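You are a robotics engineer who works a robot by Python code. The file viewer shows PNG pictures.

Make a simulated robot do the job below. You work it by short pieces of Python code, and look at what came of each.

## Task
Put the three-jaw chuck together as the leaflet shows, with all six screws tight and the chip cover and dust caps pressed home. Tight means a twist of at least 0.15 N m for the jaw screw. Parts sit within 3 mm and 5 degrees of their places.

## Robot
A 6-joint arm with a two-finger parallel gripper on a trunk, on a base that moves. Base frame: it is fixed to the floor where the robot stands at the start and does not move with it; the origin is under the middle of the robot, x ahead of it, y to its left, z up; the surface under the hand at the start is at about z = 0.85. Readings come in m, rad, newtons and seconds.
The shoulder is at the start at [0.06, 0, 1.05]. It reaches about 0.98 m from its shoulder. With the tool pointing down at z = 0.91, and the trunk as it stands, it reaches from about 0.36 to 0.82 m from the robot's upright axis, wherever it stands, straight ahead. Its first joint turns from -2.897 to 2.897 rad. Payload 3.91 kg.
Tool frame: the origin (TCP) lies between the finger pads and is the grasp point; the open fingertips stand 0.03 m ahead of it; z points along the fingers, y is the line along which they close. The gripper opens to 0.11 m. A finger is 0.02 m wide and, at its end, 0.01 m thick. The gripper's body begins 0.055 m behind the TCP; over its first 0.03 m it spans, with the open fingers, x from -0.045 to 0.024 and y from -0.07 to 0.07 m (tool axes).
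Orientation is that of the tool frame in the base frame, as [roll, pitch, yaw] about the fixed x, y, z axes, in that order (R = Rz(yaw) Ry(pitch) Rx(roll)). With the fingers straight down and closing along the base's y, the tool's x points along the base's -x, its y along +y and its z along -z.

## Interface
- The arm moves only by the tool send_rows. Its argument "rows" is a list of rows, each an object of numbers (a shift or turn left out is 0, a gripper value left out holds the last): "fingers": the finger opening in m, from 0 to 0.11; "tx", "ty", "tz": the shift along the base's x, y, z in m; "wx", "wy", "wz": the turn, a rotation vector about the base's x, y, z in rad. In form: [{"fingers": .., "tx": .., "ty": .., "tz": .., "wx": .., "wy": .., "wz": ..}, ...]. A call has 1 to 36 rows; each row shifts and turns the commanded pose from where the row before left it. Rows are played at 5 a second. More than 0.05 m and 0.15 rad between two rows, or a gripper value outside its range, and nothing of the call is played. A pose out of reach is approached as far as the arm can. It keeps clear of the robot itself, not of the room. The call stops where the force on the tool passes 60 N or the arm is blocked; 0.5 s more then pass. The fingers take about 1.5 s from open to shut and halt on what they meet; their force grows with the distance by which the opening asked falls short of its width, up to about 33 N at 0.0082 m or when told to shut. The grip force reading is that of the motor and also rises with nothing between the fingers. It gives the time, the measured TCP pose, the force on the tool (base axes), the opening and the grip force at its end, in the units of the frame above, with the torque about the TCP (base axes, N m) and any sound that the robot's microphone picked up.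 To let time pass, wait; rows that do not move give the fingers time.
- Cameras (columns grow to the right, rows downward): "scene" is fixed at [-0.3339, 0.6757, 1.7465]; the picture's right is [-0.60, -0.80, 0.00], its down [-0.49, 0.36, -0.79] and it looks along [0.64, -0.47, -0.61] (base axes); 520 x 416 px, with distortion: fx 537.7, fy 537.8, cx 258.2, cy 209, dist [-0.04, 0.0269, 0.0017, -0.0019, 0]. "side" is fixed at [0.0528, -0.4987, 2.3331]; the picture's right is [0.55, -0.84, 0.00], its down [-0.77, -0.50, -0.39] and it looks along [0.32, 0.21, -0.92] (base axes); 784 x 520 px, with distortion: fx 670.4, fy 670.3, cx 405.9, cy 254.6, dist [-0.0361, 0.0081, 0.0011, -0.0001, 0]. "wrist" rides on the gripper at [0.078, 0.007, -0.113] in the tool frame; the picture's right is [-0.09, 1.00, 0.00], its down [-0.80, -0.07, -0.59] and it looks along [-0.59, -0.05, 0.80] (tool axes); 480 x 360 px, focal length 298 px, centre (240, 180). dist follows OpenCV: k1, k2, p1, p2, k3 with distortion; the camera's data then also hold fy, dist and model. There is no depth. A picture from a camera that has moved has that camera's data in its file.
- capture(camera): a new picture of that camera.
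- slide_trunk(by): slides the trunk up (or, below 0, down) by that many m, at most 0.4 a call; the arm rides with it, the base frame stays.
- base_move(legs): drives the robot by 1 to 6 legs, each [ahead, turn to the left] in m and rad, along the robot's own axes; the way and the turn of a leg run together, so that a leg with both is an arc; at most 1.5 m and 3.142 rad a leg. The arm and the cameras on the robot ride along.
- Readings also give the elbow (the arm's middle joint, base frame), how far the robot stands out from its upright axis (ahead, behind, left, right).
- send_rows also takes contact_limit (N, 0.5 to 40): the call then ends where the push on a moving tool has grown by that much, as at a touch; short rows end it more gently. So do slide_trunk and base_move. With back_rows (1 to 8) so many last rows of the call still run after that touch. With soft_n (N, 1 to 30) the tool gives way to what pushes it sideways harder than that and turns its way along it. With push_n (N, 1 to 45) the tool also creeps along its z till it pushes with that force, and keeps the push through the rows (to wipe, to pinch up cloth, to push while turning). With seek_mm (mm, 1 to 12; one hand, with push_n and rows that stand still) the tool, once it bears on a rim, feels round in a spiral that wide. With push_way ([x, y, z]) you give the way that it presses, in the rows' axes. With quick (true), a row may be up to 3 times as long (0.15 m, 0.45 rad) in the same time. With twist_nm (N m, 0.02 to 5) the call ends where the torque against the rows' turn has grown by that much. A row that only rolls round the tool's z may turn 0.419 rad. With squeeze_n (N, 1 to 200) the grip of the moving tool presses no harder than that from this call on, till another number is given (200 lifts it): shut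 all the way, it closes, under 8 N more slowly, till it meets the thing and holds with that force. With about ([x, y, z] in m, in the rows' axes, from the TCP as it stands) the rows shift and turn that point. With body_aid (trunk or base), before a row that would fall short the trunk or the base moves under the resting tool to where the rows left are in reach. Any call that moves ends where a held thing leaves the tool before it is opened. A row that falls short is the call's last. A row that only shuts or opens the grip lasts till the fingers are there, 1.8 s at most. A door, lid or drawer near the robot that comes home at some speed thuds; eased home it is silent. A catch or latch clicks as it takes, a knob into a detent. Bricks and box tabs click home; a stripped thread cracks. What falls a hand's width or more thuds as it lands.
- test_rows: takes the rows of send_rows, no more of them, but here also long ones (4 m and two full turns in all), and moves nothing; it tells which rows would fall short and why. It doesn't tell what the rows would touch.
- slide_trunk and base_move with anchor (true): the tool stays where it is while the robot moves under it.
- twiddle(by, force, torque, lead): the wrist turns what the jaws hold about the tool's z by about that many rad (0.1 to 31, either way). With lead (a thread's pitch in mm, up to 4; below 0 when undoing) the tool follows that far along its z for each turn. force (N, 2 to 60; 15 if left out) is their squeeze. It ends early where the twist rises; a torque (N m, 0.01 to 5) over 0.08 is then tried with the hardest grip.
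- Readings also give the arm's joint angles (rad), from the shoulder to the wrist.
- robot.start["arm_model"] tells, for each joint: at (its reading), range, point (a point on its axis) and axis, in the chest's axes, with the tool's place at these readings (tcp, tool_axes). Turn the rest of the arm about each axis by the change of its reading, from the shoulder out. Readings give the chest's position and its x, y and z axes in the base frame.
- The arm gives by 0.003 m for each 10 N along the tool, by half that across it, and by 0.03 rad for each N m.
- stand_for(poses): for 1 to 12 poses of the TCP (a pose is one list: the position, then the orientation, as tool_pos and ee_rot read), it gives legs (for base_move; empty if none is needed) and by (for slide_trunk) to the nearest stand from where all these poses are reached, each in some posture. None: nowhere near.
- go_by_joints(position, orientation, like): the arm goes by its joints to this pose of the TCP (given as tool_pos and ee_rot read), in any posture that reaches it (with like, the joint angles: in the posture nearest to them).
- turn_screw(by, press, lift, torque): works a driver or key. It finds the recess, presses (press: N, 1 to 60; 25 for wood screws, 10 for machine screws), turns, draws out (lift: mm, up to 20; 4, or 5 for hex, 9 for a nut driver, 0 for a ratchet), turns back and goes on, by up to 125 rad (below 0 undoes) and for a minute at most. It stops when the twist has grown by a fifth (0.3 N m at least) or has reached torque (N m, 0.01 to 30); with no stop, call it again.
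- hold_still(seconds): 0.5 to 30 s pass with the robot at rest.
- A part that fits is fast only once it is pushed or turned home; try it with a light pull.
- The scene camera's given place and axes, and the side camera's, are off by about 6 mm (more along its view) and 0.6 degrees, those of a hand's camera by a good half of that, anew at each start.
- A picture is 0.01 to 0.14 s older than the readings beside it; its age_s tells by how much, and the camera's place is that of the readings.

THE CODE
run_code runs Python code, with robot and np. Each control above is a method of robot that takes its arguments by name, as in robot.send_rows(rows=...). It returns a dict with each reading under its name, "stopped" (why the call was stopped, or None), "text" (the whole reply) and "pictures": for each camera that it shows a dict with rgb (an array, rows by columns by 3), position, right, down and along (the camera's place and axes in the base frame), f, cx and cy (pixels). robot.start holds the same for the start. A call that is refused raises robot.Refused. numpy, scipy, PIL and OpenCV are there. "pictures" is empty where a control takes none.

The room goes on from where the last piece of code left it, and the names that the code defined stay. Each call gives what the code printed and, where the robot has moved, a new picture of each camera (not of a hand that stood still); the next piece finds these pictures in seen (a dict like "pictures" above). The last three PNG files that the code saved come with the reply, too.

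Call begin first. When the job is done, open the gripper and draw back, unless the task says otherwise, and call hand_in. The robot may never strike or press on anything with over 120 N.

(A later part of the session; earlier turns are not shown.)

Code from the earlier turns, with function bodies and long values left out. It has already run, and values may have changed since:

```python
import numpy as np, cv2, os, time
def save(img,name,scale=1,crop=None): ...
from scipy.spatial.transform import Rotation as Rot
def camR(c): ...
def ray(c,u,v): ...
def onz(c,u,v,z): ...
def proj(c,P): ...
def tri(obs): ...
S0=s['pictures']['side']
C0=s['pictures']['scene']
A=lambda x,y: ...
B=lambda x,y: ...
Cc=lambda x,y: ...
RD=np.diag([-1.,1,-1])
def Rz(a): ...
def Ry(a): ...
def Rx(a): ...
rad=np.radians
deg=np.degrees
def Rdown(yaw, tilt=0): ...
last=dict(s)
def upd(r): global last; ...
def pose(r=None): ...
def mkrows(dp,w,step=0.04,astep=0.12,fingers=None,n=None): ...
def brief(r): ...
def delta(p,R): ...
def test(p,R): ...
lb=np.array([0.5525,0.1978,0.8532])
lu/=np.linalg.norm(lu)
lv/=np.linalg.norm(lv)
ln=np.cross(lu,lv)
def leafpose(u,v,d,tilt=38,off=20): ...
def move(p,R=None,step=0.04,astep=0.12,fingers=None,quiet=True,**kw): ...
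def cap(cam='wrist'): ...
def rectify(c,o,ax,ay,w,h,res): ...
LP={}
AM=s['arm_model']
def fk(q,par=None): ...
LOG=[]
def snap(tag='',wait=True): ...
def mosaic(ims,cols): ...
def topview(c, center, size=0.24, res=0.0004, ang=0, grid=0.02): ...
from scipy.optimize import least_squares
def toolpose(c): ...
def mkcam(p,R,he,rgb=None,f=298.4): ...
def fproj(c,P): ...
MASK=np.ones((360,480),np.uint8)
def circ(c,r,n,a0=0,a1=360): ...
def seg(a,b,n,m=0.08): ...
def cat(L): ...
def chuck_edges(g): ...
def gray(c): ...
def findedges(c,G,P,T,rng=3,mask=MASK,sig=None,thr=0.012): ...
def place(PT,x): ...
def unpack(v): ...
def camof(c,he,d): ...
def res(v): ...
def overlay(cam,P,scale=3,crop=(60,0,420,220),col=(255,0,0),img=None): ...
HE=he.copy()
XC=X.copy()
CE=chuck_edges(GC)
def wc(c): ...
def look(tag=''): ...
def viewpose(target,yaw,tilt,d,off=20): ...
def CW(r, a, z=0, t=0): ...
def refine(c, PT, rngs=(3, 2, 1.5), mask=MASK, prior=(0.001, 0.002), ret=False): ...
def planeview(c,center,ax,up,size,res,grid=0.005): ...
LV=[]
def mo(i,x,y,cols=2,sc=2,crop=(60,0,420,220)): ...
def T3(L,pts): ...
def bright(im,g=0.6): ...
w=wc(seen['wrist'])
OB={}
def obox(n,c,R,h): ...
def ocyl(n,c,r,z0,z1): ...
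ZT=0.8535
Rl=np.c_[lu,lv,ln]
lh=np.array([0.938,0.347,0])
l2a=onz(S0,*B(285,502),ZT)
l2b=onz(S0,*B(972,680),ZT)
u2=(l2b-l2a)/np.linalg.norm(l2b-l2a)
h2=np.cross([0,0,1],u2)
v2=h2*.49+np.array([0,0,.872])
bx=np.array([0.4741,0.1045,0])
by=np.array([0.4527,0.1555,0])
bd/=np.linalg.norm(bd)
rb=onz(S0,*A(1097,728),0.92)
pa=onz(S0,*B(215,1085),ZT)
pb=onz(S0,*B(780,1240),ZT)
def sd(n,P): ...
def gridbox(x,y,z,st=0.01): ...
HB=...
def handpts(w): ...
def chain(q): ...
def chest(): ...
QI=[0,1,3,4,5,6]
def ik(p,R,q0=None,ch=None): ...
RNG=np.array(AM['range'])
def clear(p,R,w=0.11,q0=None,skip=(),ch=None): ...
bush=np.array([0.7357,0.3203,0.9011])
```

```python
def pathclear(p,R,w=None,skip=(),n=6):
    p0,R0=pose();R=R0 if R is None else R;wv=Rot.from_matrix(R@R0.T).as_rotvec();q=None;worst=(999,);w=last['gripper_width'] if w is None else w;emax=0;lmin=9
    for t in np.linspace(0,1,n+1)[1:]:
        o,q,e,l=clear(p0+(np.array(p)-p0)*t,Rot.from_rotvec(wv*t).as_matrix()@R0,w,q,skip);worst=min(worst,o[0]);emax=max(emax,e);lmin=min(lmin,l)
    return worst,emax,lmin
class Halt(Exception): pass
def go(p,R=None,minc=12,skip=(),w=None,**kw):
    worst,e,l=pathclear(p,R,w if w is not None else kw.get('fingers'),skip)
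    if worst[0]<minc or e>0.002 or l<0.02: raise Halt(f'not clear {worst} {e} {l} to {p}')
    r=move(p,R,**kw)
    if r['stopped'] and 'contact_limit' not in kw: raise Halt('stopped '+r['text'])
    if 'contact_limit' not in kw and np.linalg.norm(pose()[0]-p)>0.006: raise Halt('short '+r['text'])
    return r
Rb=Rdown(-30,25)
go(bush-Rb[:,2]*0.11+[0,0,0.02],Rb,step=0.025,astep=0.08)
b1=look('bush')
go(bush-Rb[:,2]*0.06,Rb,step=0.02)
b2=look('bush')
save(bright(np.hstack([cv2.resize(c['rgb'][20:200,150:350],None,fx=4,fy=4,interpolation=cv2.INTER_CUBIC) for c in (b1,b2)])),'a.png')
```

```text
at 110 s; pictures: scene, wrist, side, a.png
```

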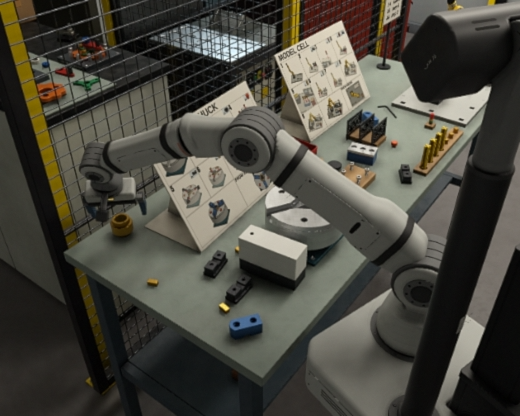

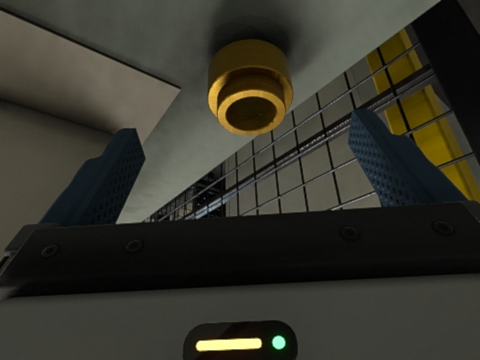

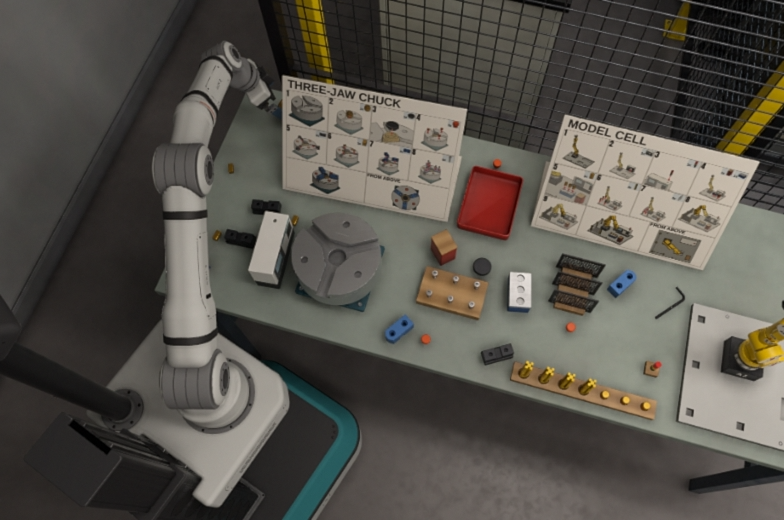

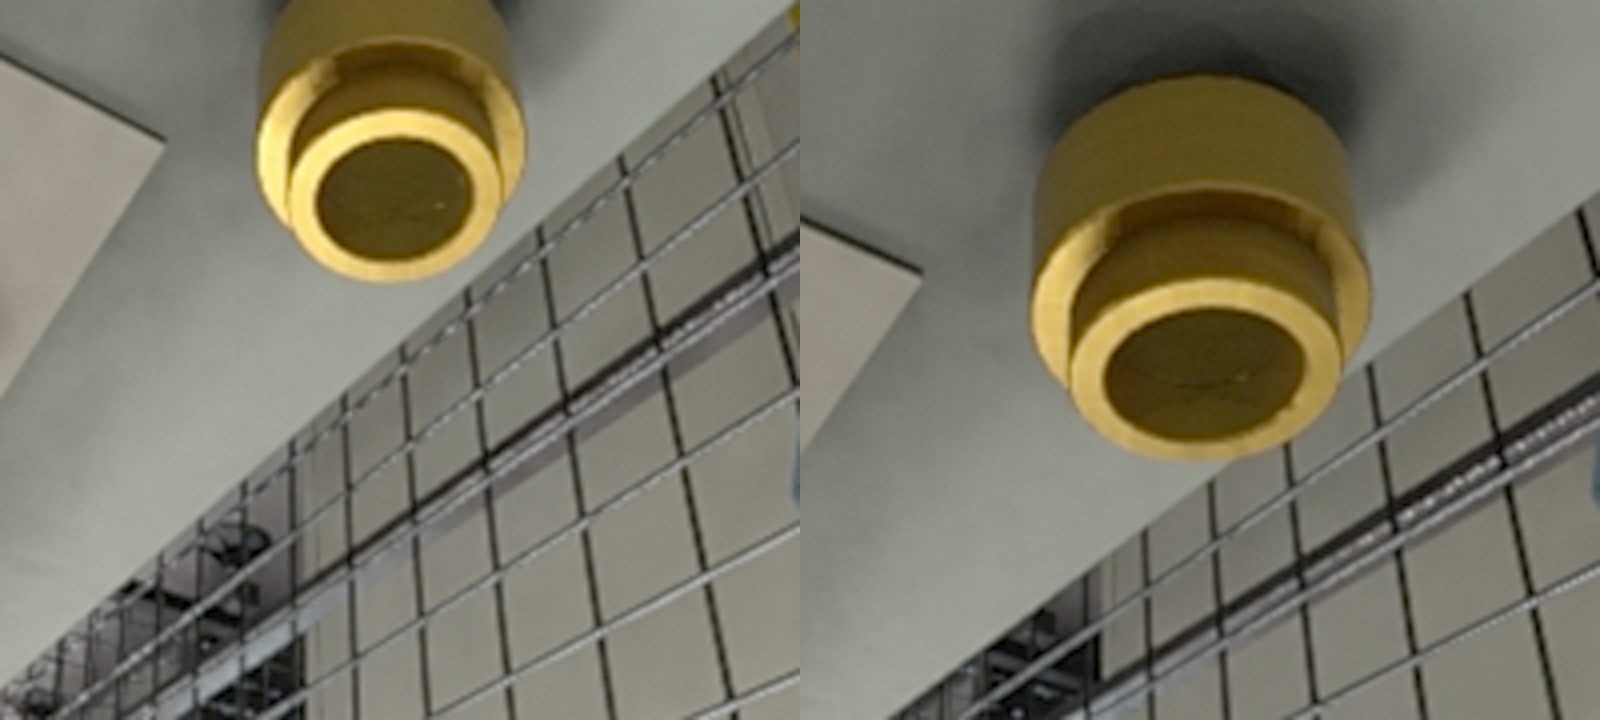

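```python
def fit(model,x0,cams,free=None,rngs=(6,4,2.5,1.5),prior=None,masks=None,thr=0.012):
    x=np.array(x0,float);free=list(range(len(x))) if free is None else list(free);x0=x.copy()
    for rng in rngs:
        xv=x.copy();ob=[findedges(c,c['G'],*model(x,c,xv),rng,(masks[i] if masks else MASK),thr=thr) for i,c in enumerate(cams)]
        sc=max(0.35,rng/5)
        def f(y):
            xx=x.copy();xx[free]=y;out=[]
            for c,o in zip(cams,ob):
                e=((fproj(c,model(xx,c,xv)[0])-o[0])*o[1]).sum(1)[o[2]]/sc;out.append(np.sign(e)*np.sqrt(np.log1p(e*e)))
            out.append(((xx-x0)/(prior if prior is not None else 0.05))[free]);return np.concatenate(out)
        x[free]=least_squares(f,x[free],x_scale=.001).x
    e=np.concatenate([((fproj(c,model(x,c,xv)[0])-o[0])*o[1]).sum(1)[o[2]] for c,o in zip(cams,ob)])
    fit.info=(len(e),sum(len(o[2]) for o in ob),round(float(np.median(abs(e))),2))
    return x
def az(c,x): d=c['position']-x[:3];return deg(np.arctan2(d[1],d[0]))
def bushm(x,c,xv):
    a=az(c,xv);p=x[:3]
    return cat([circ(p,x[3],36),circ(p,x[4],30),circ(p-[0,0,x[6]],x[5],36,a-100,a+100),circ(p-[0,0,x[7]],x[5],20,a-60,a+60)])
def show(cams,model,x,half=60,scale=4,g=0.7):
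    out=[]
    for c in cams:
        P=model(x,c,x)[0];m=np.round(np.median(fproj(c,P),0)).astype(int);x0=int(np.clip(m[0]-half,0,480-2*half));y0=int(np.clip(m[1]-half,0,360-2*half))
        k=dict(c);k['rgb']=bright(c['rgb'],g);out.append(overlay(k,P,scale,(x0,y0,x0+2*half,y0+2*half)))
    return np.hstack(out)
xb=fit(bushm,[.7357,.3203,.9011,.02,.0145,.026,.012,.04],[b1,b2,LV[5]]);print(xb*1000,fit.info)
save(show([b1,b2,LV[5]],bushm,xb,55,3),'a.png')
```

```text
[741.702  319.4006 897.7177  18.7317  18.3539  24.8266  11.8156  41.6341] (254, 366, 0.37)
at 110 s; pictures: a.png
```

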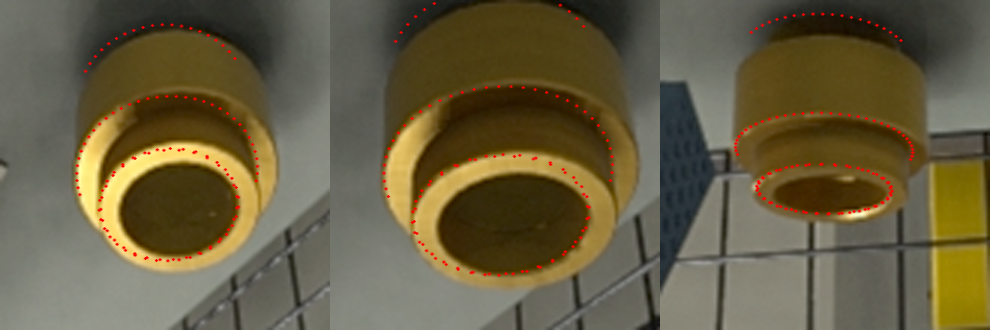

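```python
P,e=tri([(b1,150+395/4-.4,20+197/4-.4),(b2,150+(1205-800)/4-.4,20+372/4-.4),(LV[5],*mo(5,967,1211))]);print(P,e)
xb=fit(bushm,[*P,.021,.0155,.028,.012,.037],[b1,b2,LV[5]],rngs=(3,2,1.5));print(xb*1000,fit.info)
save(show([b1,b2,LV[5]],bushm,xb,55,3),'a.png')
```

```text
[0.7438 0.3213 0.8976] [0.0005358906779886858, 0.00018699155776278598, 0.0004357970721979877]
[743.4749 321.373  899.1058  21.2798  15.9441  27.4353  11.3587  35.9848] (344, 366, 0.26)
at 110 s; pictures: a.png
```

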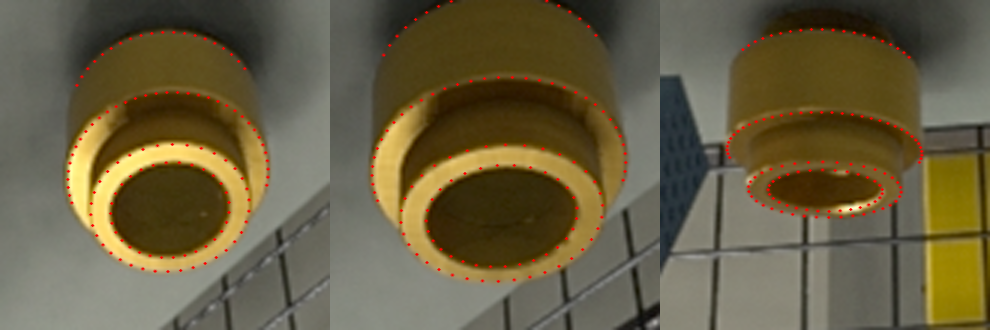

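```python
ZT=0.8505;obox('table',[0.75,-0.4,ZT-0.02],Rz(rad(16.6)),[0.31,0.9,0.02])
def grip(w,**kw):
    r=upd(robot.send_rows(rows=[{'fingers':float(w)}],**kw));return r
def settle(p,R,n=2,tol=0.0008):
    for i in range(n):
        dp,w=delta(p,R)
        if np.linalg.norm(dp)<tol*1.5 and np.linalg.norm(w)<0.006: break
        move(p,R)
pg=np.array([xb[0],xb[1],0.877])-Rb[:,2]*0.018
go(pg-Rb[:,2]*0.055,Rb,step=0.02,fingers=0.09)
go(pg,Rb,minc=6,step=0.012,contact_limit=8);brief(last)
r=grip(0,squeeze_n=30);brief(r)
r=upd(robot.hold_still(seconds=0.5));brief(r);GP=pose()
go(pose()[0]+[-0.01,0.005,0.04],Rb,minc=6,step=0.012);r=upd(robot.hold_still(seconds=0.5));brief(r)
```

```text
t 113.3 p [0.7351 0.3251 0.8938] rot [3.134 0.437 2.621] F [1.3, -0.8, 0.0] T [-0.06, -0.01, 0.01] w 0.0899 g 0.1 stop: None
t 114.7 p [0.7362 0.3243 0.8941] rot [3.136 0.436 2.618] F [-0.7, -1.1, 1.0] T [-0.01, -0.06, 0.01] w 0.0557 g 32.5 stop: None
t 115.2 p [0.7362 0.3243 0.8941] rot [3.136 0.438 2.618] F [0.4, 0.4, 1.2] T [-0.05, 0.08, 0.0] w 0.0557 g 33.0 stop: None
t 117.0 p [0.7265 0.331  0.9319] rot [3.139 0.434 2.619] F [-0.5, -0.8, -4.3] T [0.04, 0.08, 0.02] w 0.0557 g 32.7 stop: None
at 117 s; pictures: scene, wrist, side
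```

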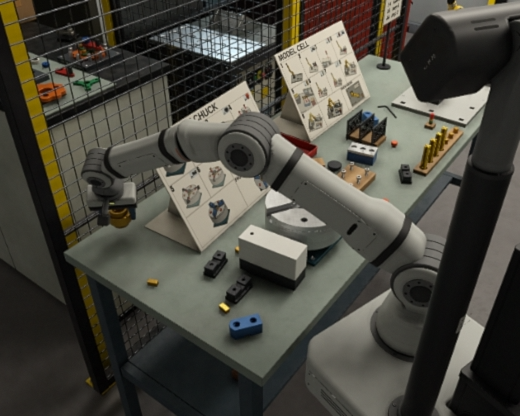

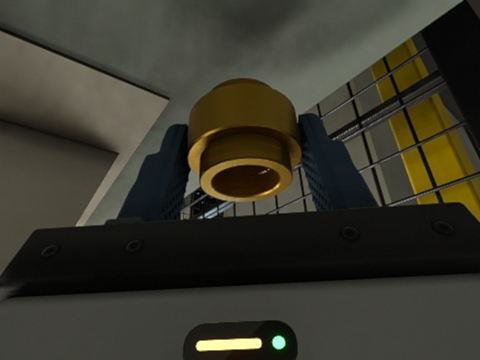

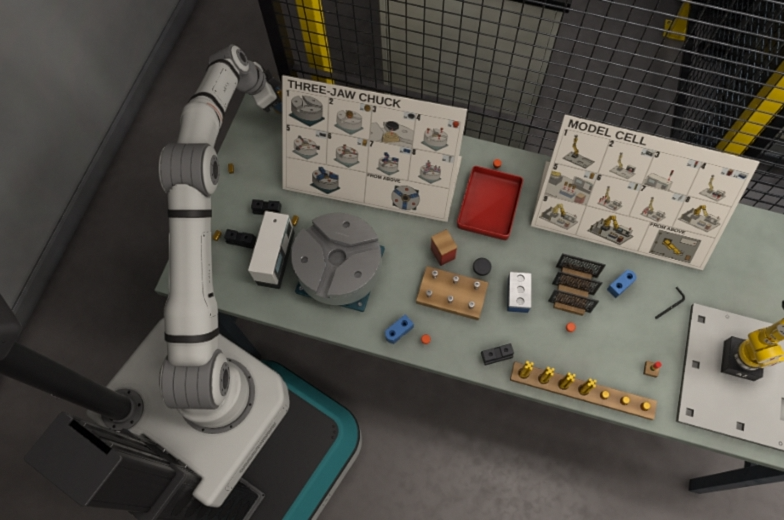

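```python
go([0.66,0.35,0.96],Rb,step=0.02)
off=GP[0]-np.array([xb[0],xb[1],0])
tp=np.array([0.455,0.30,0])+off
go(tp+[0,0,0.06],Rb,step=0.025)
go(tp+[0,0,0.008],Rb,step=0.015)
r=move(tp+[0,0,-0.004],Rb,step=0.002,contact_limit=4);brief(r)
r=grip(0.09);brief(r)
go(pose()[0]+[0,0,0.07],Rb,step=0.02,minc=5)
R1=Rdown(0,0)
go([0.455,0.30,0.97],R1,step=0.02,astep=0.1,fingers=0.11)
b3=look('bush')
x0=xb.copy();x0[:2]=[0.455,0.30]
xb2=fit(bushm,x0,[b3],free=[0,1],rngs=(4,3,2,1.5));print(xb2*1000,fit.info)
save(show([b3],bushm,xb2,55,3),'a.png')
```

```text
t 124.0 p [0.4496 0.3042 0.8934] rot [3.138 0.438 2.614] F [-0.8, -0.5, -1.8] T [0.09, -0.02, 0.03] w 0.0557 g 32.7 stop: stopped in row 7: the force on the tool changed by as much as was asked; the commanded pose now lies on the row's line, as far along as the tool got
t 124.0 p [0.4496 0.3042 0.8934] rot [3.138 0.438 2.614] F [-0.8, -0.5, -1.8] T [0.09, -0.02, 0.03] w 0.0557 g 32.7 stop: stopped in row 7: the force on the tool changed by as much as was asked; the commanded pose now lies on the row's line, as far along as the tool got
t 124.7 p [0.4494 0.3038 0.893 ] rot [-3.137  0.434  2.616] F [0.2, 0.0, 0.1] T [-0.01, -0.02, 0.0] w 0.0894 g 0.2 stop: None
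[454.7325 299.1428 899.1058  21.2798  15.9441  27.4353  11.3587  35.9848] (110, 122, 0.29)
at 128 s; pictures: scene, wrist, side, a.png
```

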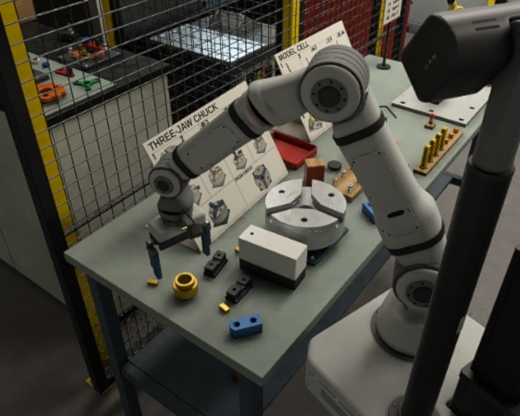

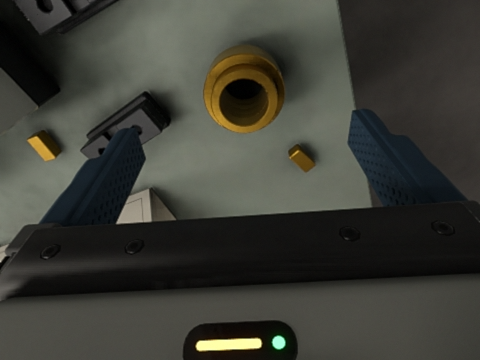

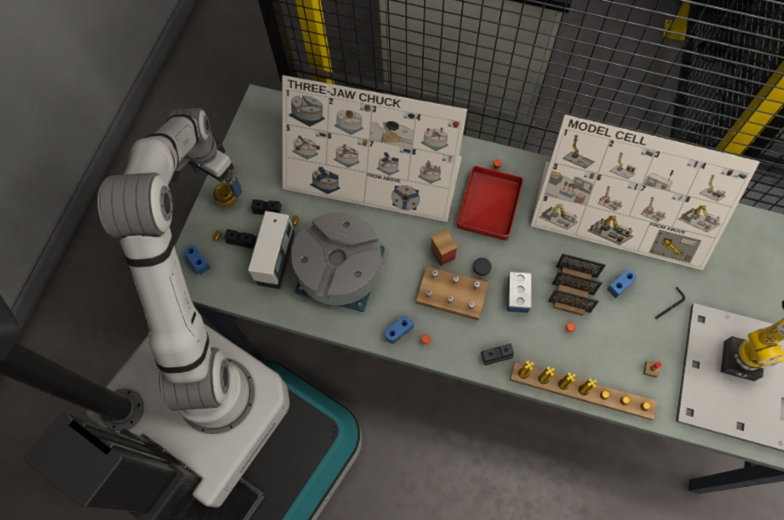

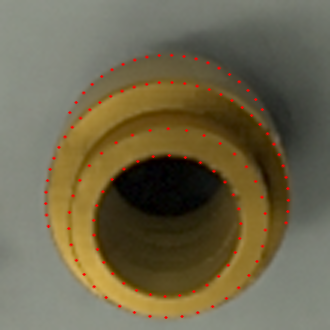

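```python
go([0.52,0.29,0.96],R1,fingers=0.0,step=0.02);grip(0)
cl=look('closed')
go([0.52,0.29,0.89],R1,step=0.02,minc=5)
def F(n=0.6):
    r=upd(robot.hold_still(seconds=n));return np.array(r['contact_force']),np.array(r['wrist_torque'])
print(F(),F(),F(2))
r=move([0.52,0.29,0.876],R1,step=0.001,contact_limit=3);brief(r)
print(F(),pose()[0]);c=look();print(c['tp'],fk(last['joint angles'])[0]+last['chest position'])
upd(robot.send_rows(rows=[{'tz':-0.001}]));print(F(),pose()[0])
upd(robot.send_rows(rows=[{'tz':-0.001}]));print(F(),pose()[0])
move([0.52,0.29,0.96],R1,step=0.02)
save(bright(cl['rgb'][90:230,170:330]),'a.png',5)
```

```text
(array([ 0.9,  0.5, -1. ]), array([0.02, 0.  , 0.02])) (array([ 0.5,  0.3, -0.2]), array([ 0.01, -0.02,  0.03])) (array([0.3, 0.5, 1. ]), array([ 0.01,  0.  , -0.01]))
t 138.2 p [0.5185 0.2908 0.8804] rot [-3.136 -0.003 -3.139] F [0.1, 0.7, 1.7] T [0.02, 0.02, 0.01] w 0.0 g 25.8 stop: stopped in row 14: the force on the tool changed by as much as was asked; the commanded pose now lies on the row's line, as far along as the tool got
t 138.2 p [0.5185 0.2908 0.8804] rot [-3.136 -0.003 -3.139] F [0.1, 0.7, 1.7] T [0.02, 0.02, 0.01] w 0.0 g 25.8 stop: stopped in row 14: the force on the tool changed by as much as was asked; the commanded pose now lies on the row's line, as far along as the tool got
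(array([-0.1,  0. ,  1.4]), array([ 0.03, -0.02,  0.01])) [0.5185 0.2908 0.8804]
[0.5194 0.2903 0.8797] [0.5201 0.2893 0.8795]
(array([ 0.1, -0.7,  2.4]), array([ 0.04,  0.01, -0.01])) [0.5185 0.2908 0.8803]
(array([-0.2, -0.1,  4.9]), array([ 0.03, -0.01,  0.  ])) [0.5185 0.2908 0.8803]
at 143 s; pictures: scene, wrist, side, a.png
```

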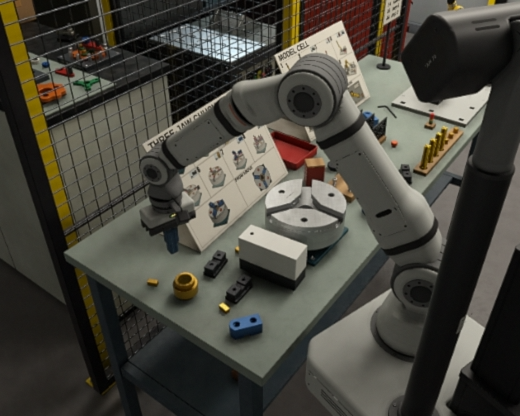

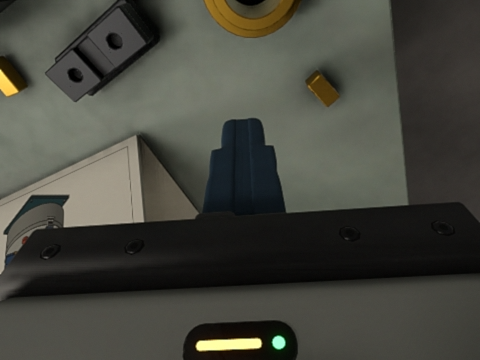

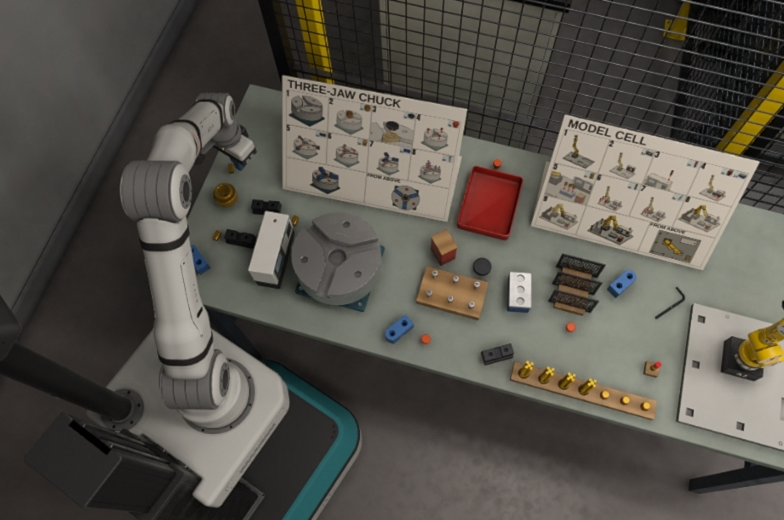

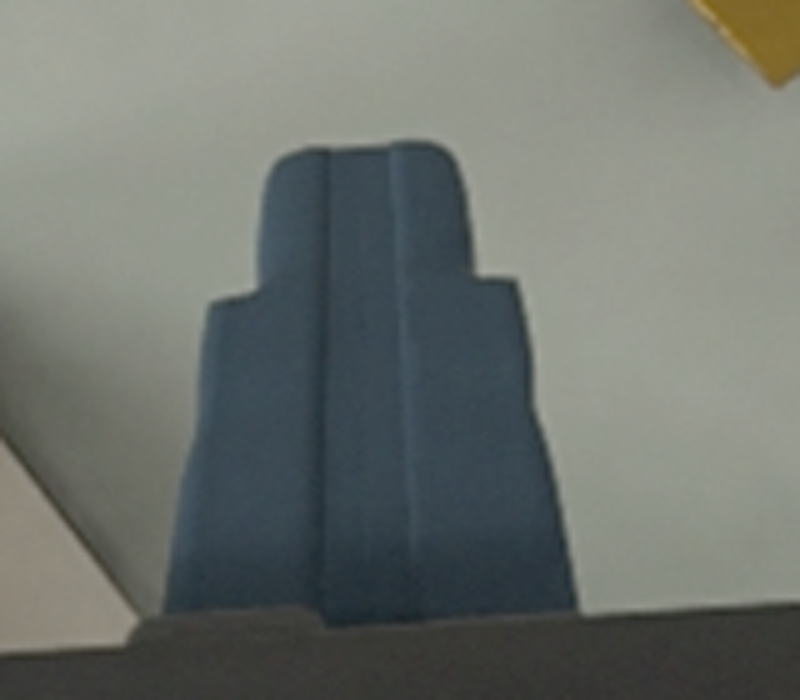

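```python
ZT=0.850
def toolcam(c=None):
    k=mkcam(np.zeros(3),np.eye(3),HE,None if c is None else c['rgb'])
    if c is not None:k['G']=c['G']
    return k
print(fproj(toolcam(),np.array([[.01,0,.03],[.01,.055,.03],[-.01,.055,.03],[.01,-.055,.03],[-.01,-.055,.03]])))
R1=Rdown(16.6,0)
go([xb2[0],xb2[1],0.965],R1,fingers=0.07,step=0.02);grip(0.07)
b4=look('bush');xb2=fit(bushm,xb2,[b4],free=[0,1],rngs=(3,2,1.5));print(xb2*1000,fit.info)
def rel(dp,w=(0,0,0),step=0.02,astep=0.1,fingers=None,**kw):
    r=upd(robot.send_rows(rows=mkrows(np.array(dp,float),np.array(w,float),step,astep,fingers),**kw))
    if r['stopped']: print('  STOP:',r['stopped'][:70])
    return r
def relto(c,p,R,**kw):
    # move from the pose of picture c (the hand has not moved since) to p,R
    return rel(np.array(p)-c['tp'],Rot.from_matrix(R@c['tR'].T).as_rotvec(),**kw)
r=relto(b4,[xb2[0],xb2[1],0.8895+0.03],R1,step=0.01,contact_limit=6);brief(r)
r=grip(0,squeeze_n=200);brief(r)
rel([0,0,0.03],step=0.01);print(F())
b5=look('bush held')
save(bright(b5['rgb'][20:220,140:340]),'a.png',4)
```

```text
[[241.9633 115.9097]
 [350.172  106.7011]
 [345.4928 141.3434]
 [137.915  124.7644]
 [148.2492 156.9045]]
[454.952  299.3603 899.1058  21.2798  15.9441  27.4353  11.3587  35.9848] (110, 122, 0.3)
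t 146.8 p [0.4536 0.2978 0.9192] rot [-3.138  0.    -2.848] F [0.5, 0.1, -0.2] T [0.01, 0.02, 0.03] w 0.0693 g 0.1 stop: None
t 148.1 p [0.4535 0.2983 0.9195] rot [-3.135  0.    -2.847] F [0.3, 1.1, 1.4] T [-0.03, 0.01, 0.01] w 0.0422 g 32.8 stop: None
(array([ 0. , -0.4, -5.4]), array([-0.02,  0.04, -0.01]))
at 150 s; pictures: scene, wrist, side, a.png
```

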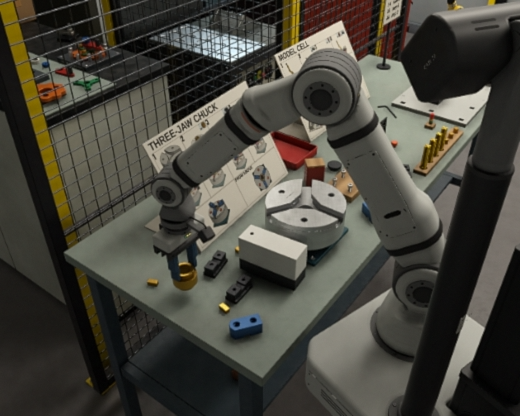

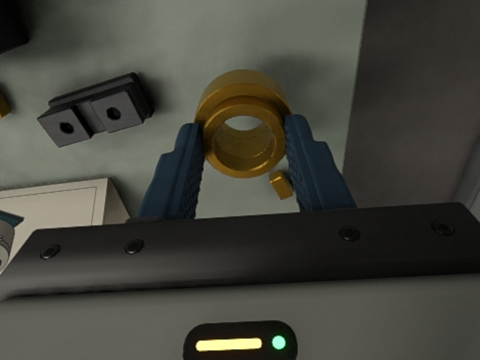

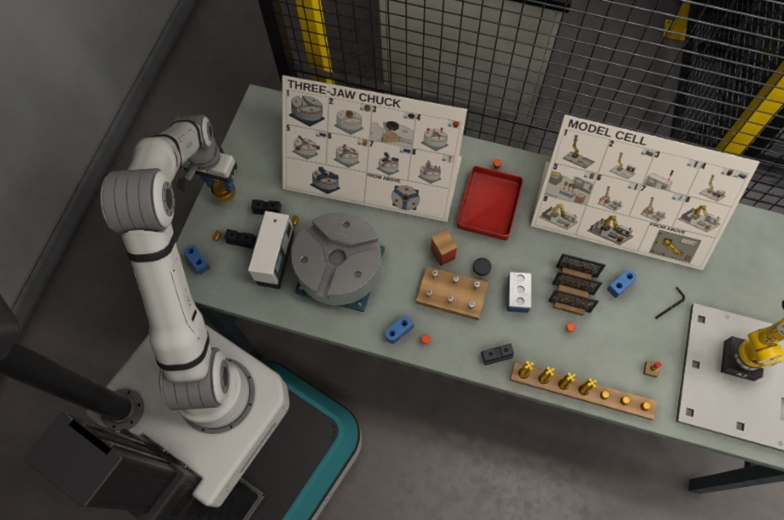

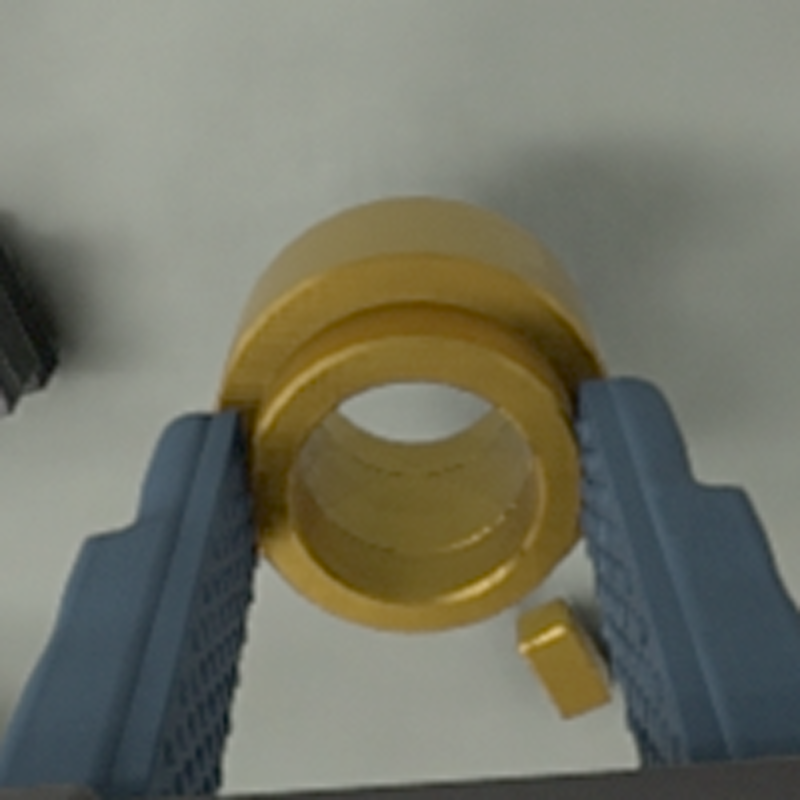

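```python
TC=toolcam()
def hull(m,P,cam=None,grow=0,val=0):
    uv=fproj(cam or TC,P);h=cv2.convexHull(np.round(uv).astype(np.int32));cv2.fillPoly(m,[h],val)
    if grow: cv2.polylines(m,[h],True,val,2*grow)
def fmask(w,held=None):
    m=np.ones((360,480),np.uint8);cv2.fillPoly(m,[np.array([[0,245],[30,222],[465,195],[480,195],[480,360],[0,360]])],0)
    for sg in (1,-1):
        hull(m,gridbox((-.01,.01),(w/2+.001,w/2+.0115),(0.01,.029),1)*[1,sg,1],grow=2)
        hull(m,np.vstack([gridbox((-.01,.01),(w/2+.001,w/2+.016),(0.0,.012),1),gridbox((-.01,.01),(w/2+.001,w/2+.021),(-.06,-.02),1)])*[1,sg,1],grow=2)
    if held is not None: hull(m,held,grow=3)
    return m
# the "hand frame": tool frame turned so that z is up (x away from the camera, y as the tool's)
def handcam(c):
    k=mkcam(np.zeros(3),RD,HE,c['rgb']);k['G']=c['G'];return k
def tilted(PT,p,a,b):
    M=Rot.from_rotvec([a,b,0]).as_matrix();return (PT[0]-p)@M.T+p,PT[1]@M.T
def bushm2(x,c,xv): return tilted(bushm(x,c,xv),x[:3],x[8],x[9])
h=handcam(b5)
xh=fit(bushm2,[0,0,-0.0205,*xb2[3:],0,0],[h],free=[0,1,2,8,9],rngs=(4,3,2,1.5),masks=[fmask(0.042)],prior=np.array([.003,.003,.002,1,1,1,1,1,.03,.03]));print(xh*1000,fit.info)
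held=np.vstack([circ(xh[:3]-[0,0,z],0.028,20)[0] for z in (0,0.011,0.036)])@RD
mk=fmask(0.042,held)
go([0.455,0.28,1.05],R1,step=0.025)
go([XC[0],XC[1],1.05],R1,step=0.03)
def servo(target,R,mask,PT=None,tol=0.0004,n=4,verbose=True,atol=0.006):
    for i in range(n+1):
        c=refine(look('servo'),PT if PT is not None else place(CE,XC),mask=mask)
        dp=np.array(target)-c['tp'];w=Rot.from_matrix(R@c['tR'].T).as_rotvec()
        if verbose: print(' servo',np.round(dp*1000,2),np.round(deg(w),2),'corr',np.round(c['d'][:3]*1000,1),c['n'],round(c['rms'],2))
        if (np.linalg.norm(dp[:2])<tol and abs(dp[2])<2*tol and np.linalg.norm(w)<atol) or i==n: return c
        rel(dp,w if np.linalg.norm(w)>atol*.7 else (0,0,0),step=0.01)
hb=Rot.from_rotvec([xh[8],xh[9],0]).as_matrix()@[0,0,-0.047]+xh[:3]
tgt=np.array([XC[0],XC[1],XC[2]+0.004])-R1@RD@hb
c=servo(tgt,R1,mk)
save(overlay(c,place(CE,XC)[0],3),'a.png')
```

```text
[  0.7807   0.2067 -19.9347  21.2798  15.9441  27.4353  11.3587  35.9848 -11.181  -10.6499] (82, 122, 0.23)
 servo [ -2.34  -0.02 -17.54] [-0.06  0.14 -0.05] corr [0.  0.  0.1] 157 0.24
 servo [ 0.42 -0.23 -0.58] [-0.02  0.08 -0.06] corr [-0.6  0.2 -0.3] 154 0.29
 servo [-0.5   0.39 -0.02] [ 0.    0.1  -0.06] corr [-0.2  0.1 -0.2] 156 0.26
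 servo [-0.06 -0.24 -0.44] [-0.    0.08 -0.08] corr [0.1 0.4 0.6] 156 0.27
at 158 s; pictures: scene, wrist, side, a.png
```

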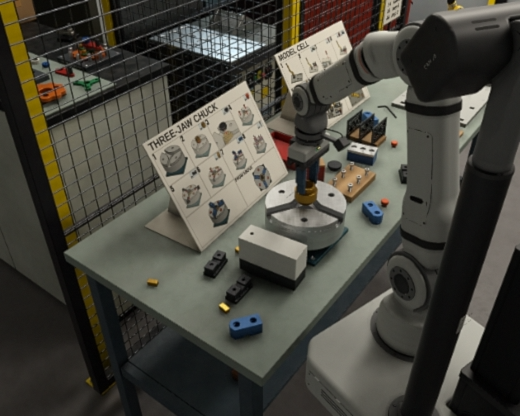

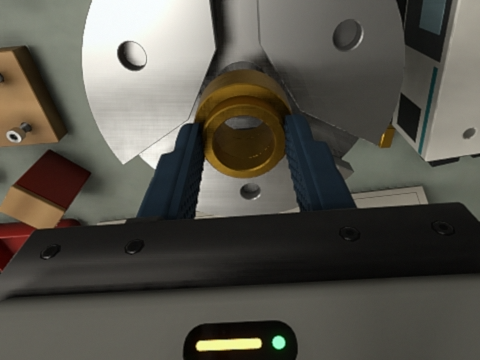

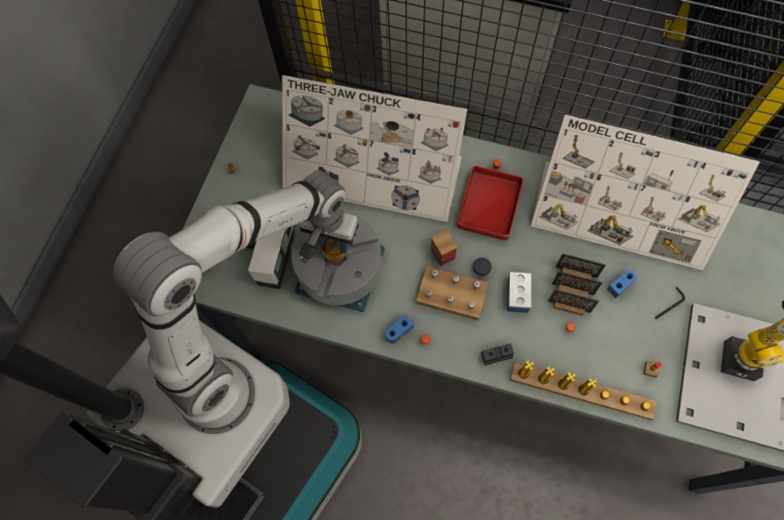

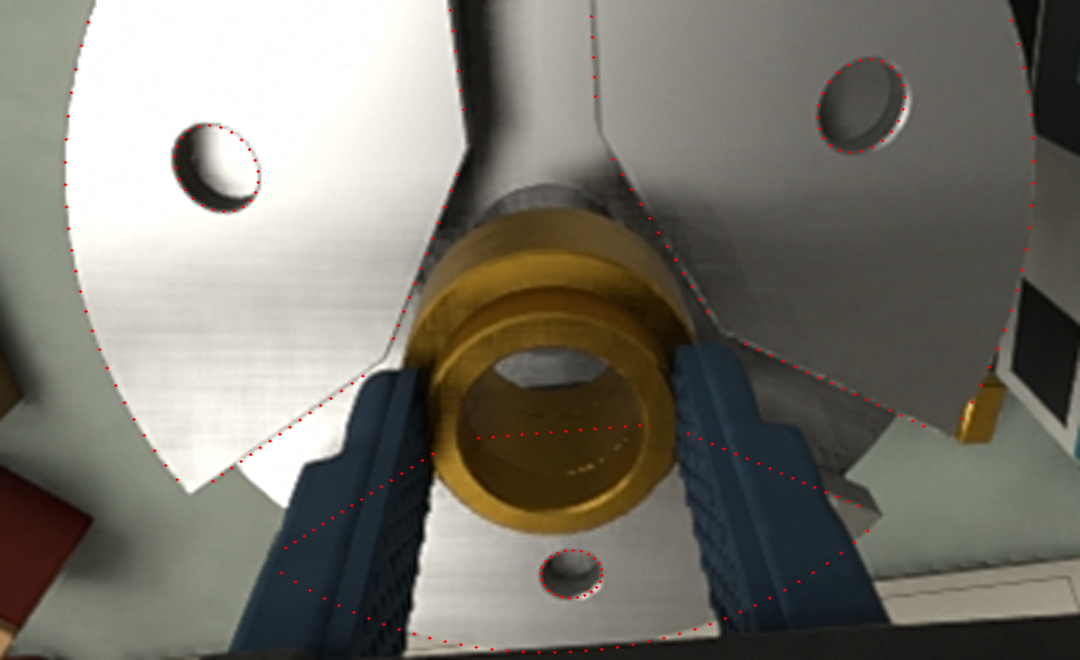

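```python
z0=c['tp'][2]
r=rel([0,0,-0.013],step=0.004,contact_limit=5);brief(r)
c=servo(tgt-[0,0,0.013],R1,mk,n=2)
r=rel([0,0,-0.032],step=0.002,contact_limit=7);brief(r)
print(F());c=refine(look(),place(CE,XC),mask=mk);print('down',(z0-c['tp'][2])*1000,(c['tp']-tgt)*1000)
```

```text
t 159.6 p [ 0.4508 -0.0473  1.0188] rot [ 3.141  0.001 -2.849] F [-0.7, 0.8, -4.6] T [0.01, 0.04, 0.02] w 0.0422 g 33.0 stop: None
 servo [ 0.5   0.29 -0.32] [ 0.07  0.04 -0.04] corr [-0.1  0.8 -0. ] 145 0.25
 servo [ 0.5   0.28 -0.34] [ 0.08  0.04 -0.04] corr [-0.1  0.8 -0.1] 146 0.25
 servo [-0.37 -0.48  0.19] [ 0.03  0.09 -0.06] corr [-0.   0.8  0.1] 151 0.3
  STOP: stopped in row 16: the force on the tool changed by as much as was ask
t 165.6 p [ 0.4525 -0.0461  0.9921] rot [-3.14   0.009 -2.848] F [-1.3, 0.4, -2.0] T [0.0, -0.03, 0.03] w 0.0422 g 32.8 stop: stopped in row 16: the force on the tool changed by as much as was asked; the commanded pose now lies on the row's line, as far along as the tool got
(array([ 0.2,  0.4, -2.3]), array([0.  , 0.  , 0.03]))
down 38.76062674293224 [  0.4511   0.3628 -38.3229]
at 167 s; pictures: scene, wrist, side
```

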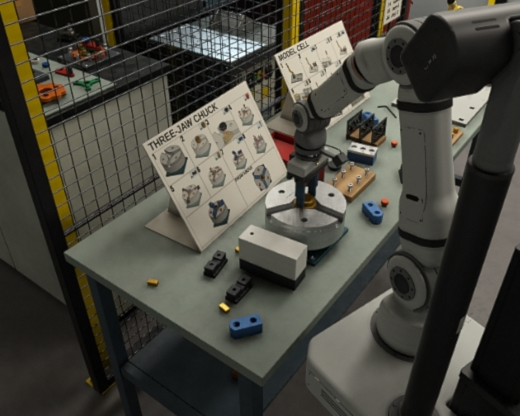

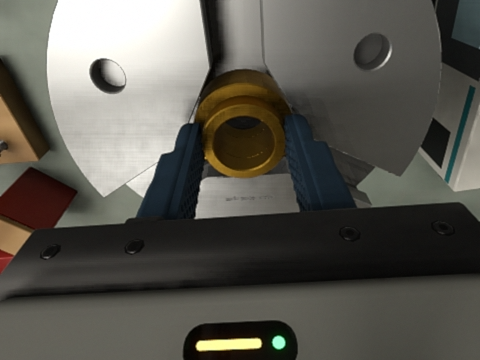

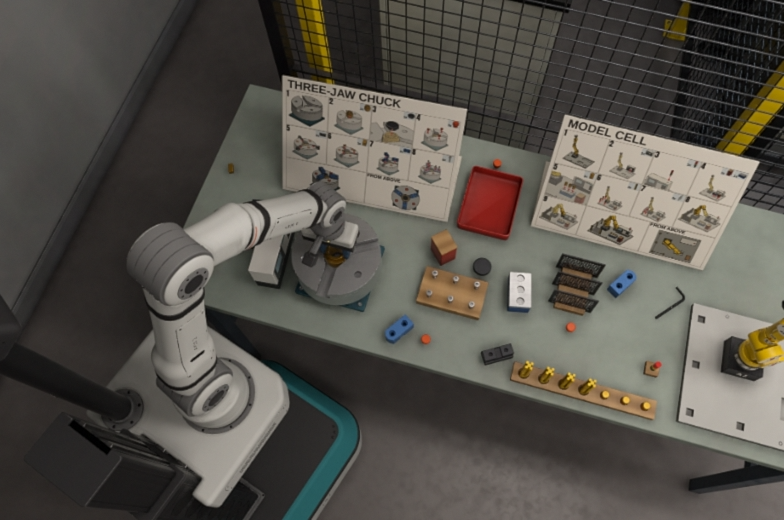

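```python
r=rel([0,0,-0.005],step=0.001,contact_limit=14);brief(r);print(r['text'].split('\n')[-3:])
rel([0,0,0.001]);print(F())
r=grip(0.07);rel([0,0,0.06],fingers=0.11);grip(0.11)
c=refine(look(),place(CE,XC))
xb3=fit(bushm2,[XC[0],XC[1],0.9725,*xb2[3:],0,0],[c],free=[0,1,2],rngs=(3,2,1.5));print((xb3[:3]-XC[:3])*1000,fit.info)
cov=np.array([0.638,-0.3285,0.869])
go([0.55,-0.2,1.05],Rdown(-10,0))
CV=[]
for yaw,tilt,d in [(-20,0,0.22),(60,25,0.21),(110,35,0.21)]:
    p,R=viewpose(cov,yaw,tilt,d)
    print(clear(p,R))
    go([p[0],p[1],max(p[2],1.02)],R);go(p,R,step=0.02);CV.append(look('cover'));go([p[0],p[1],max(p[2],1.02)],R)
save(bright(np.hstack([cv2.resize(c['rgb'][30:160,180:310],None,fx=4,fy=4,interpolation=cv2.INTER_CUBIC) for c in CV])),'a.png')
```

```text
t 167.8 p [ 0.4524 -0.0461  0.992 ] rot [-3.139  0.011 -2.848] F [-1.5, 1.0, 9.0] T [-0.17, 0.04, 0.08] w 0.0422 g 33.3 stop: None
['stands out: [0.5, 0.26, 0.263, 0.263]', 'chest position: [0.0001, -0.0003, 1.0491]', 'chest axes: [[1.0, 0.0, 0.0005], [0.0, 1.0, -0.0001], [-0.0005, 0.0001, 1.0]]']
(array([-1.1,  0.3,  7.3]), array([-0.23,  0.02, -0.04]))
[ 0.0594  0.1841 13.2749] (107, 122, 0.33)
([(11, 'redbox', 'finger'), (37, 'bluebox', 'finger'), (43, 'screws', 'finger')], array([ 0.52,  0.81,  0.  ,  1.22,  0.  ,  1.11, -0.17]), 0.0, 0.89)
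Traceback (most recent call last):
  File "code30", line 13, in <module>
    go([p[0],p[1],max(p[2],1.02)],R);go(p,R,step=0.02);CV.append(look('cover'));go([p[0],p[1],max(p[2],1.02)],R)
                                     ~~^^^^^^^^^^^^^^^
  File "code21", line 10, in go
    if worst[0]<minc or e>0.002 or l<0.02: raise Halt(f'not clear {worst} {e} {l} to {p}')
                                           ^^^^^^^^^^^^^^^^^^^^^^^^^^^^^^^^^^^^^^^^^^^^^^^
Halt: not clear (11, 'redbox', 'finger') 0 0.8 to [ 0.636  -0.3329  0.9622]
at 175 s; pictures: scene, wrist, side
```

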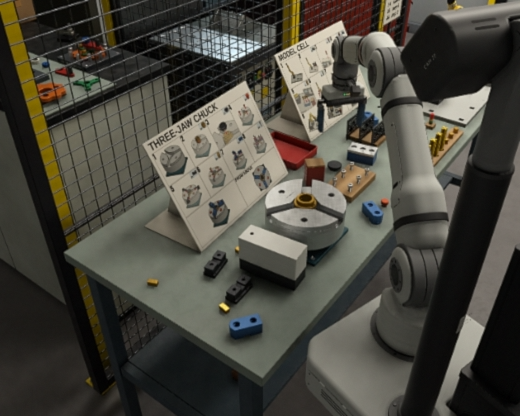

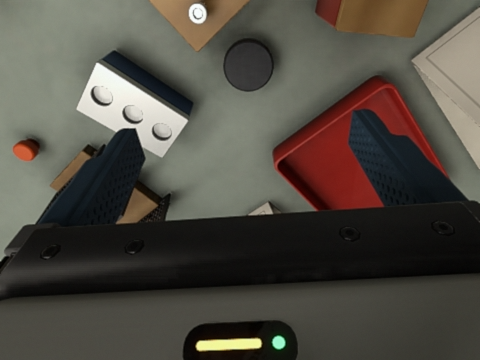

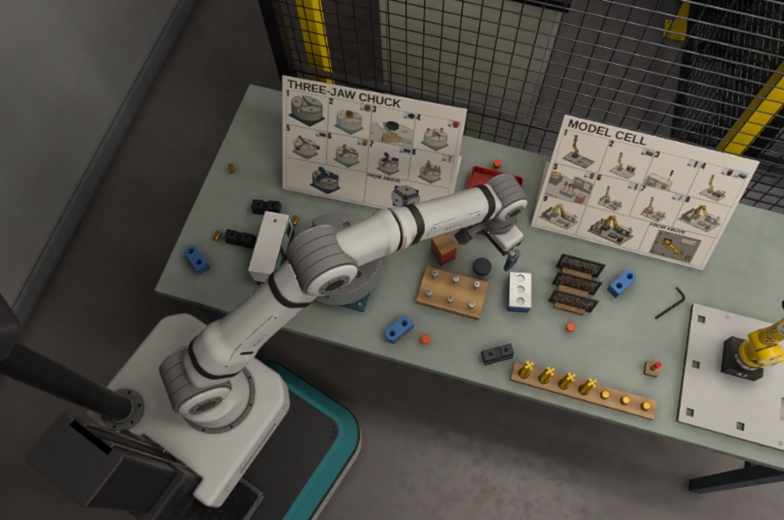

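```python
CV=[look('cover')]
for yaw,tilt,d in [(20,35,0.27),(100,30,0.24)]:
    p,R=viewpose(cov,yaw,tilt,d)
    print(clear(p,R))
    go([p[0],p[1],max(p[2],1.03)],R,astep=0.1);go(p,R,step=0.02);CV.append(look('cover'));go([p[0],p[1],max(p[2],1.03)],R)
save(bright(mosaic([cv2.resize(c['rgb'][:220,60:420],None,fx=2,fy=2,interpolation=cv2.INTER_CUBIC) for c in CV],2)),'a.png')
```

```text
([(48, 'screws', 'finger'), (49, 'bluebox', 'finger'), (69, 'redbox', 'finger')], array([ 0.82,  0.59,  0.  ,  1.71,  0.85,  0.78, -1.78]), 0.0, 0.86)
([(37, 'bluebox', 'finger'), (45, 'screws', 'finger'), (54, 'tray', 'finger')], array([ 0.68,  1.36,  0.  ,  0.2 ,  0.37,  1.95, -2.34]), 0.012, 0.06)
Traceback (most recent call last):
  File "code31", line 6, in <module>
    go([p[0],p[1],max(p[2],1.03)],R,astep=0.1);go(p,R,step=0.02);CV.append(look('cover'));go([p[0],p[1],max(p[2],1.03)],R)
    ~~^^^^^^^^^^^^^^^^^^^^^^^^^^^^^^^^^^^^^^^^
  File "code21", line 10, in go
    if worst[0]<minc or e>0.002 or l<0.02: raise Halt(f'not clear {worst} {e} {l} to {p}')
                                           ^^^^^^^^^^^^^^^^^^^^^^^^^^^^^^^^^^^^^^^^^^^^^^^
Halt: not clear (97, 'fences', 'finger') 0.0213 -0.01 to [np.float64(0.6535346558106842), np.float64(-0.3889678603980066), 1.03]
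at 180 s; pictures: scene, wrist, side
```

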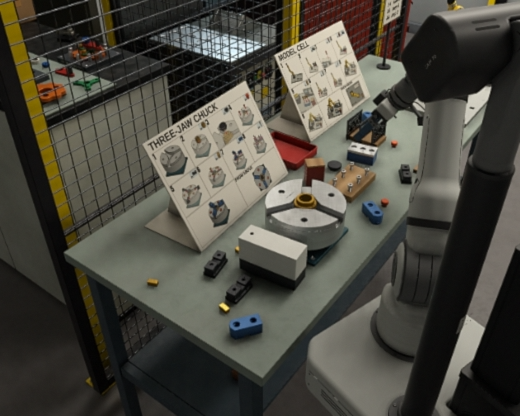

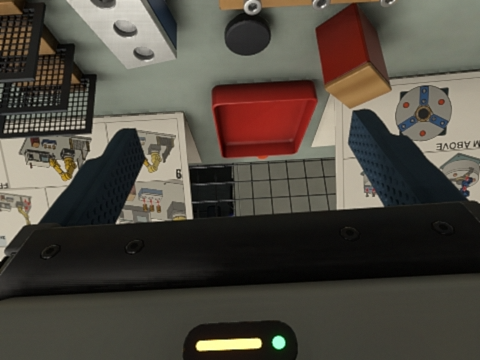

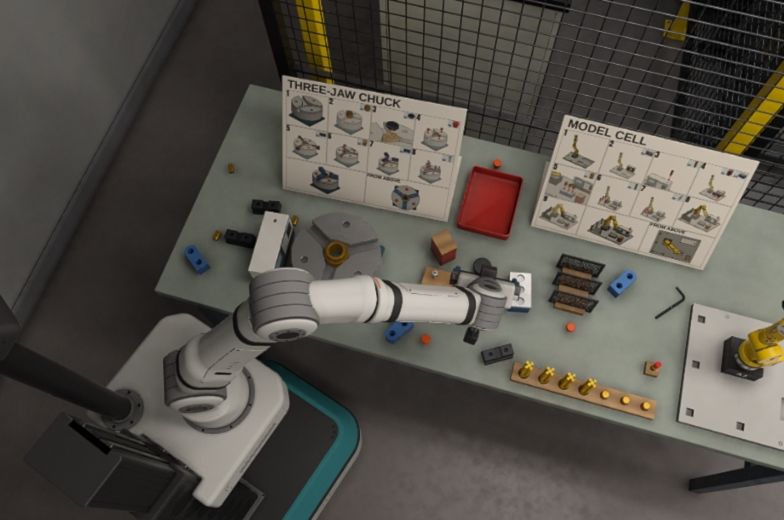

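```python
def disc(x,c,xv):
    a=az(c,xv);return cat([circ(x[:3],x[3],36,a+60,a+300),circ(x[:3]-[0,0,x[4]],x[3],16,a-60,a+60),circ(x[:3],x[3]-x[5],12,a-60,a+60)])
xc=fit(disc,[0.634,-0.328,0.868,0.021,0.009,0.0],CV,free=[0,1,2,3,4],rngs=(5,3,2,1.5));print(xc*1000,fit.info)
save(np.hstack([show(CV,disc,xc,40,5,0.5),bright(cv2.resize(CV[1]['rgb'][50:130,205:285],None,fx=5,fy=5,interpolation=cv2.INTER_CUBIC),.5)]),'a.png')
save(bright(mosaic([cv2.resize(c['rgb'][:220,60:420],None,fx=2,fy=2,interpolation=cv2.INTER_CUBIC) for c in CV],2)),'b.png')
```

```text
[ 639.3207 -326.4413  867.4539   21.5893    8.0171    0.    ] (113, 128, 0.19)
at 180 s; pictures: a.png, b.png
```

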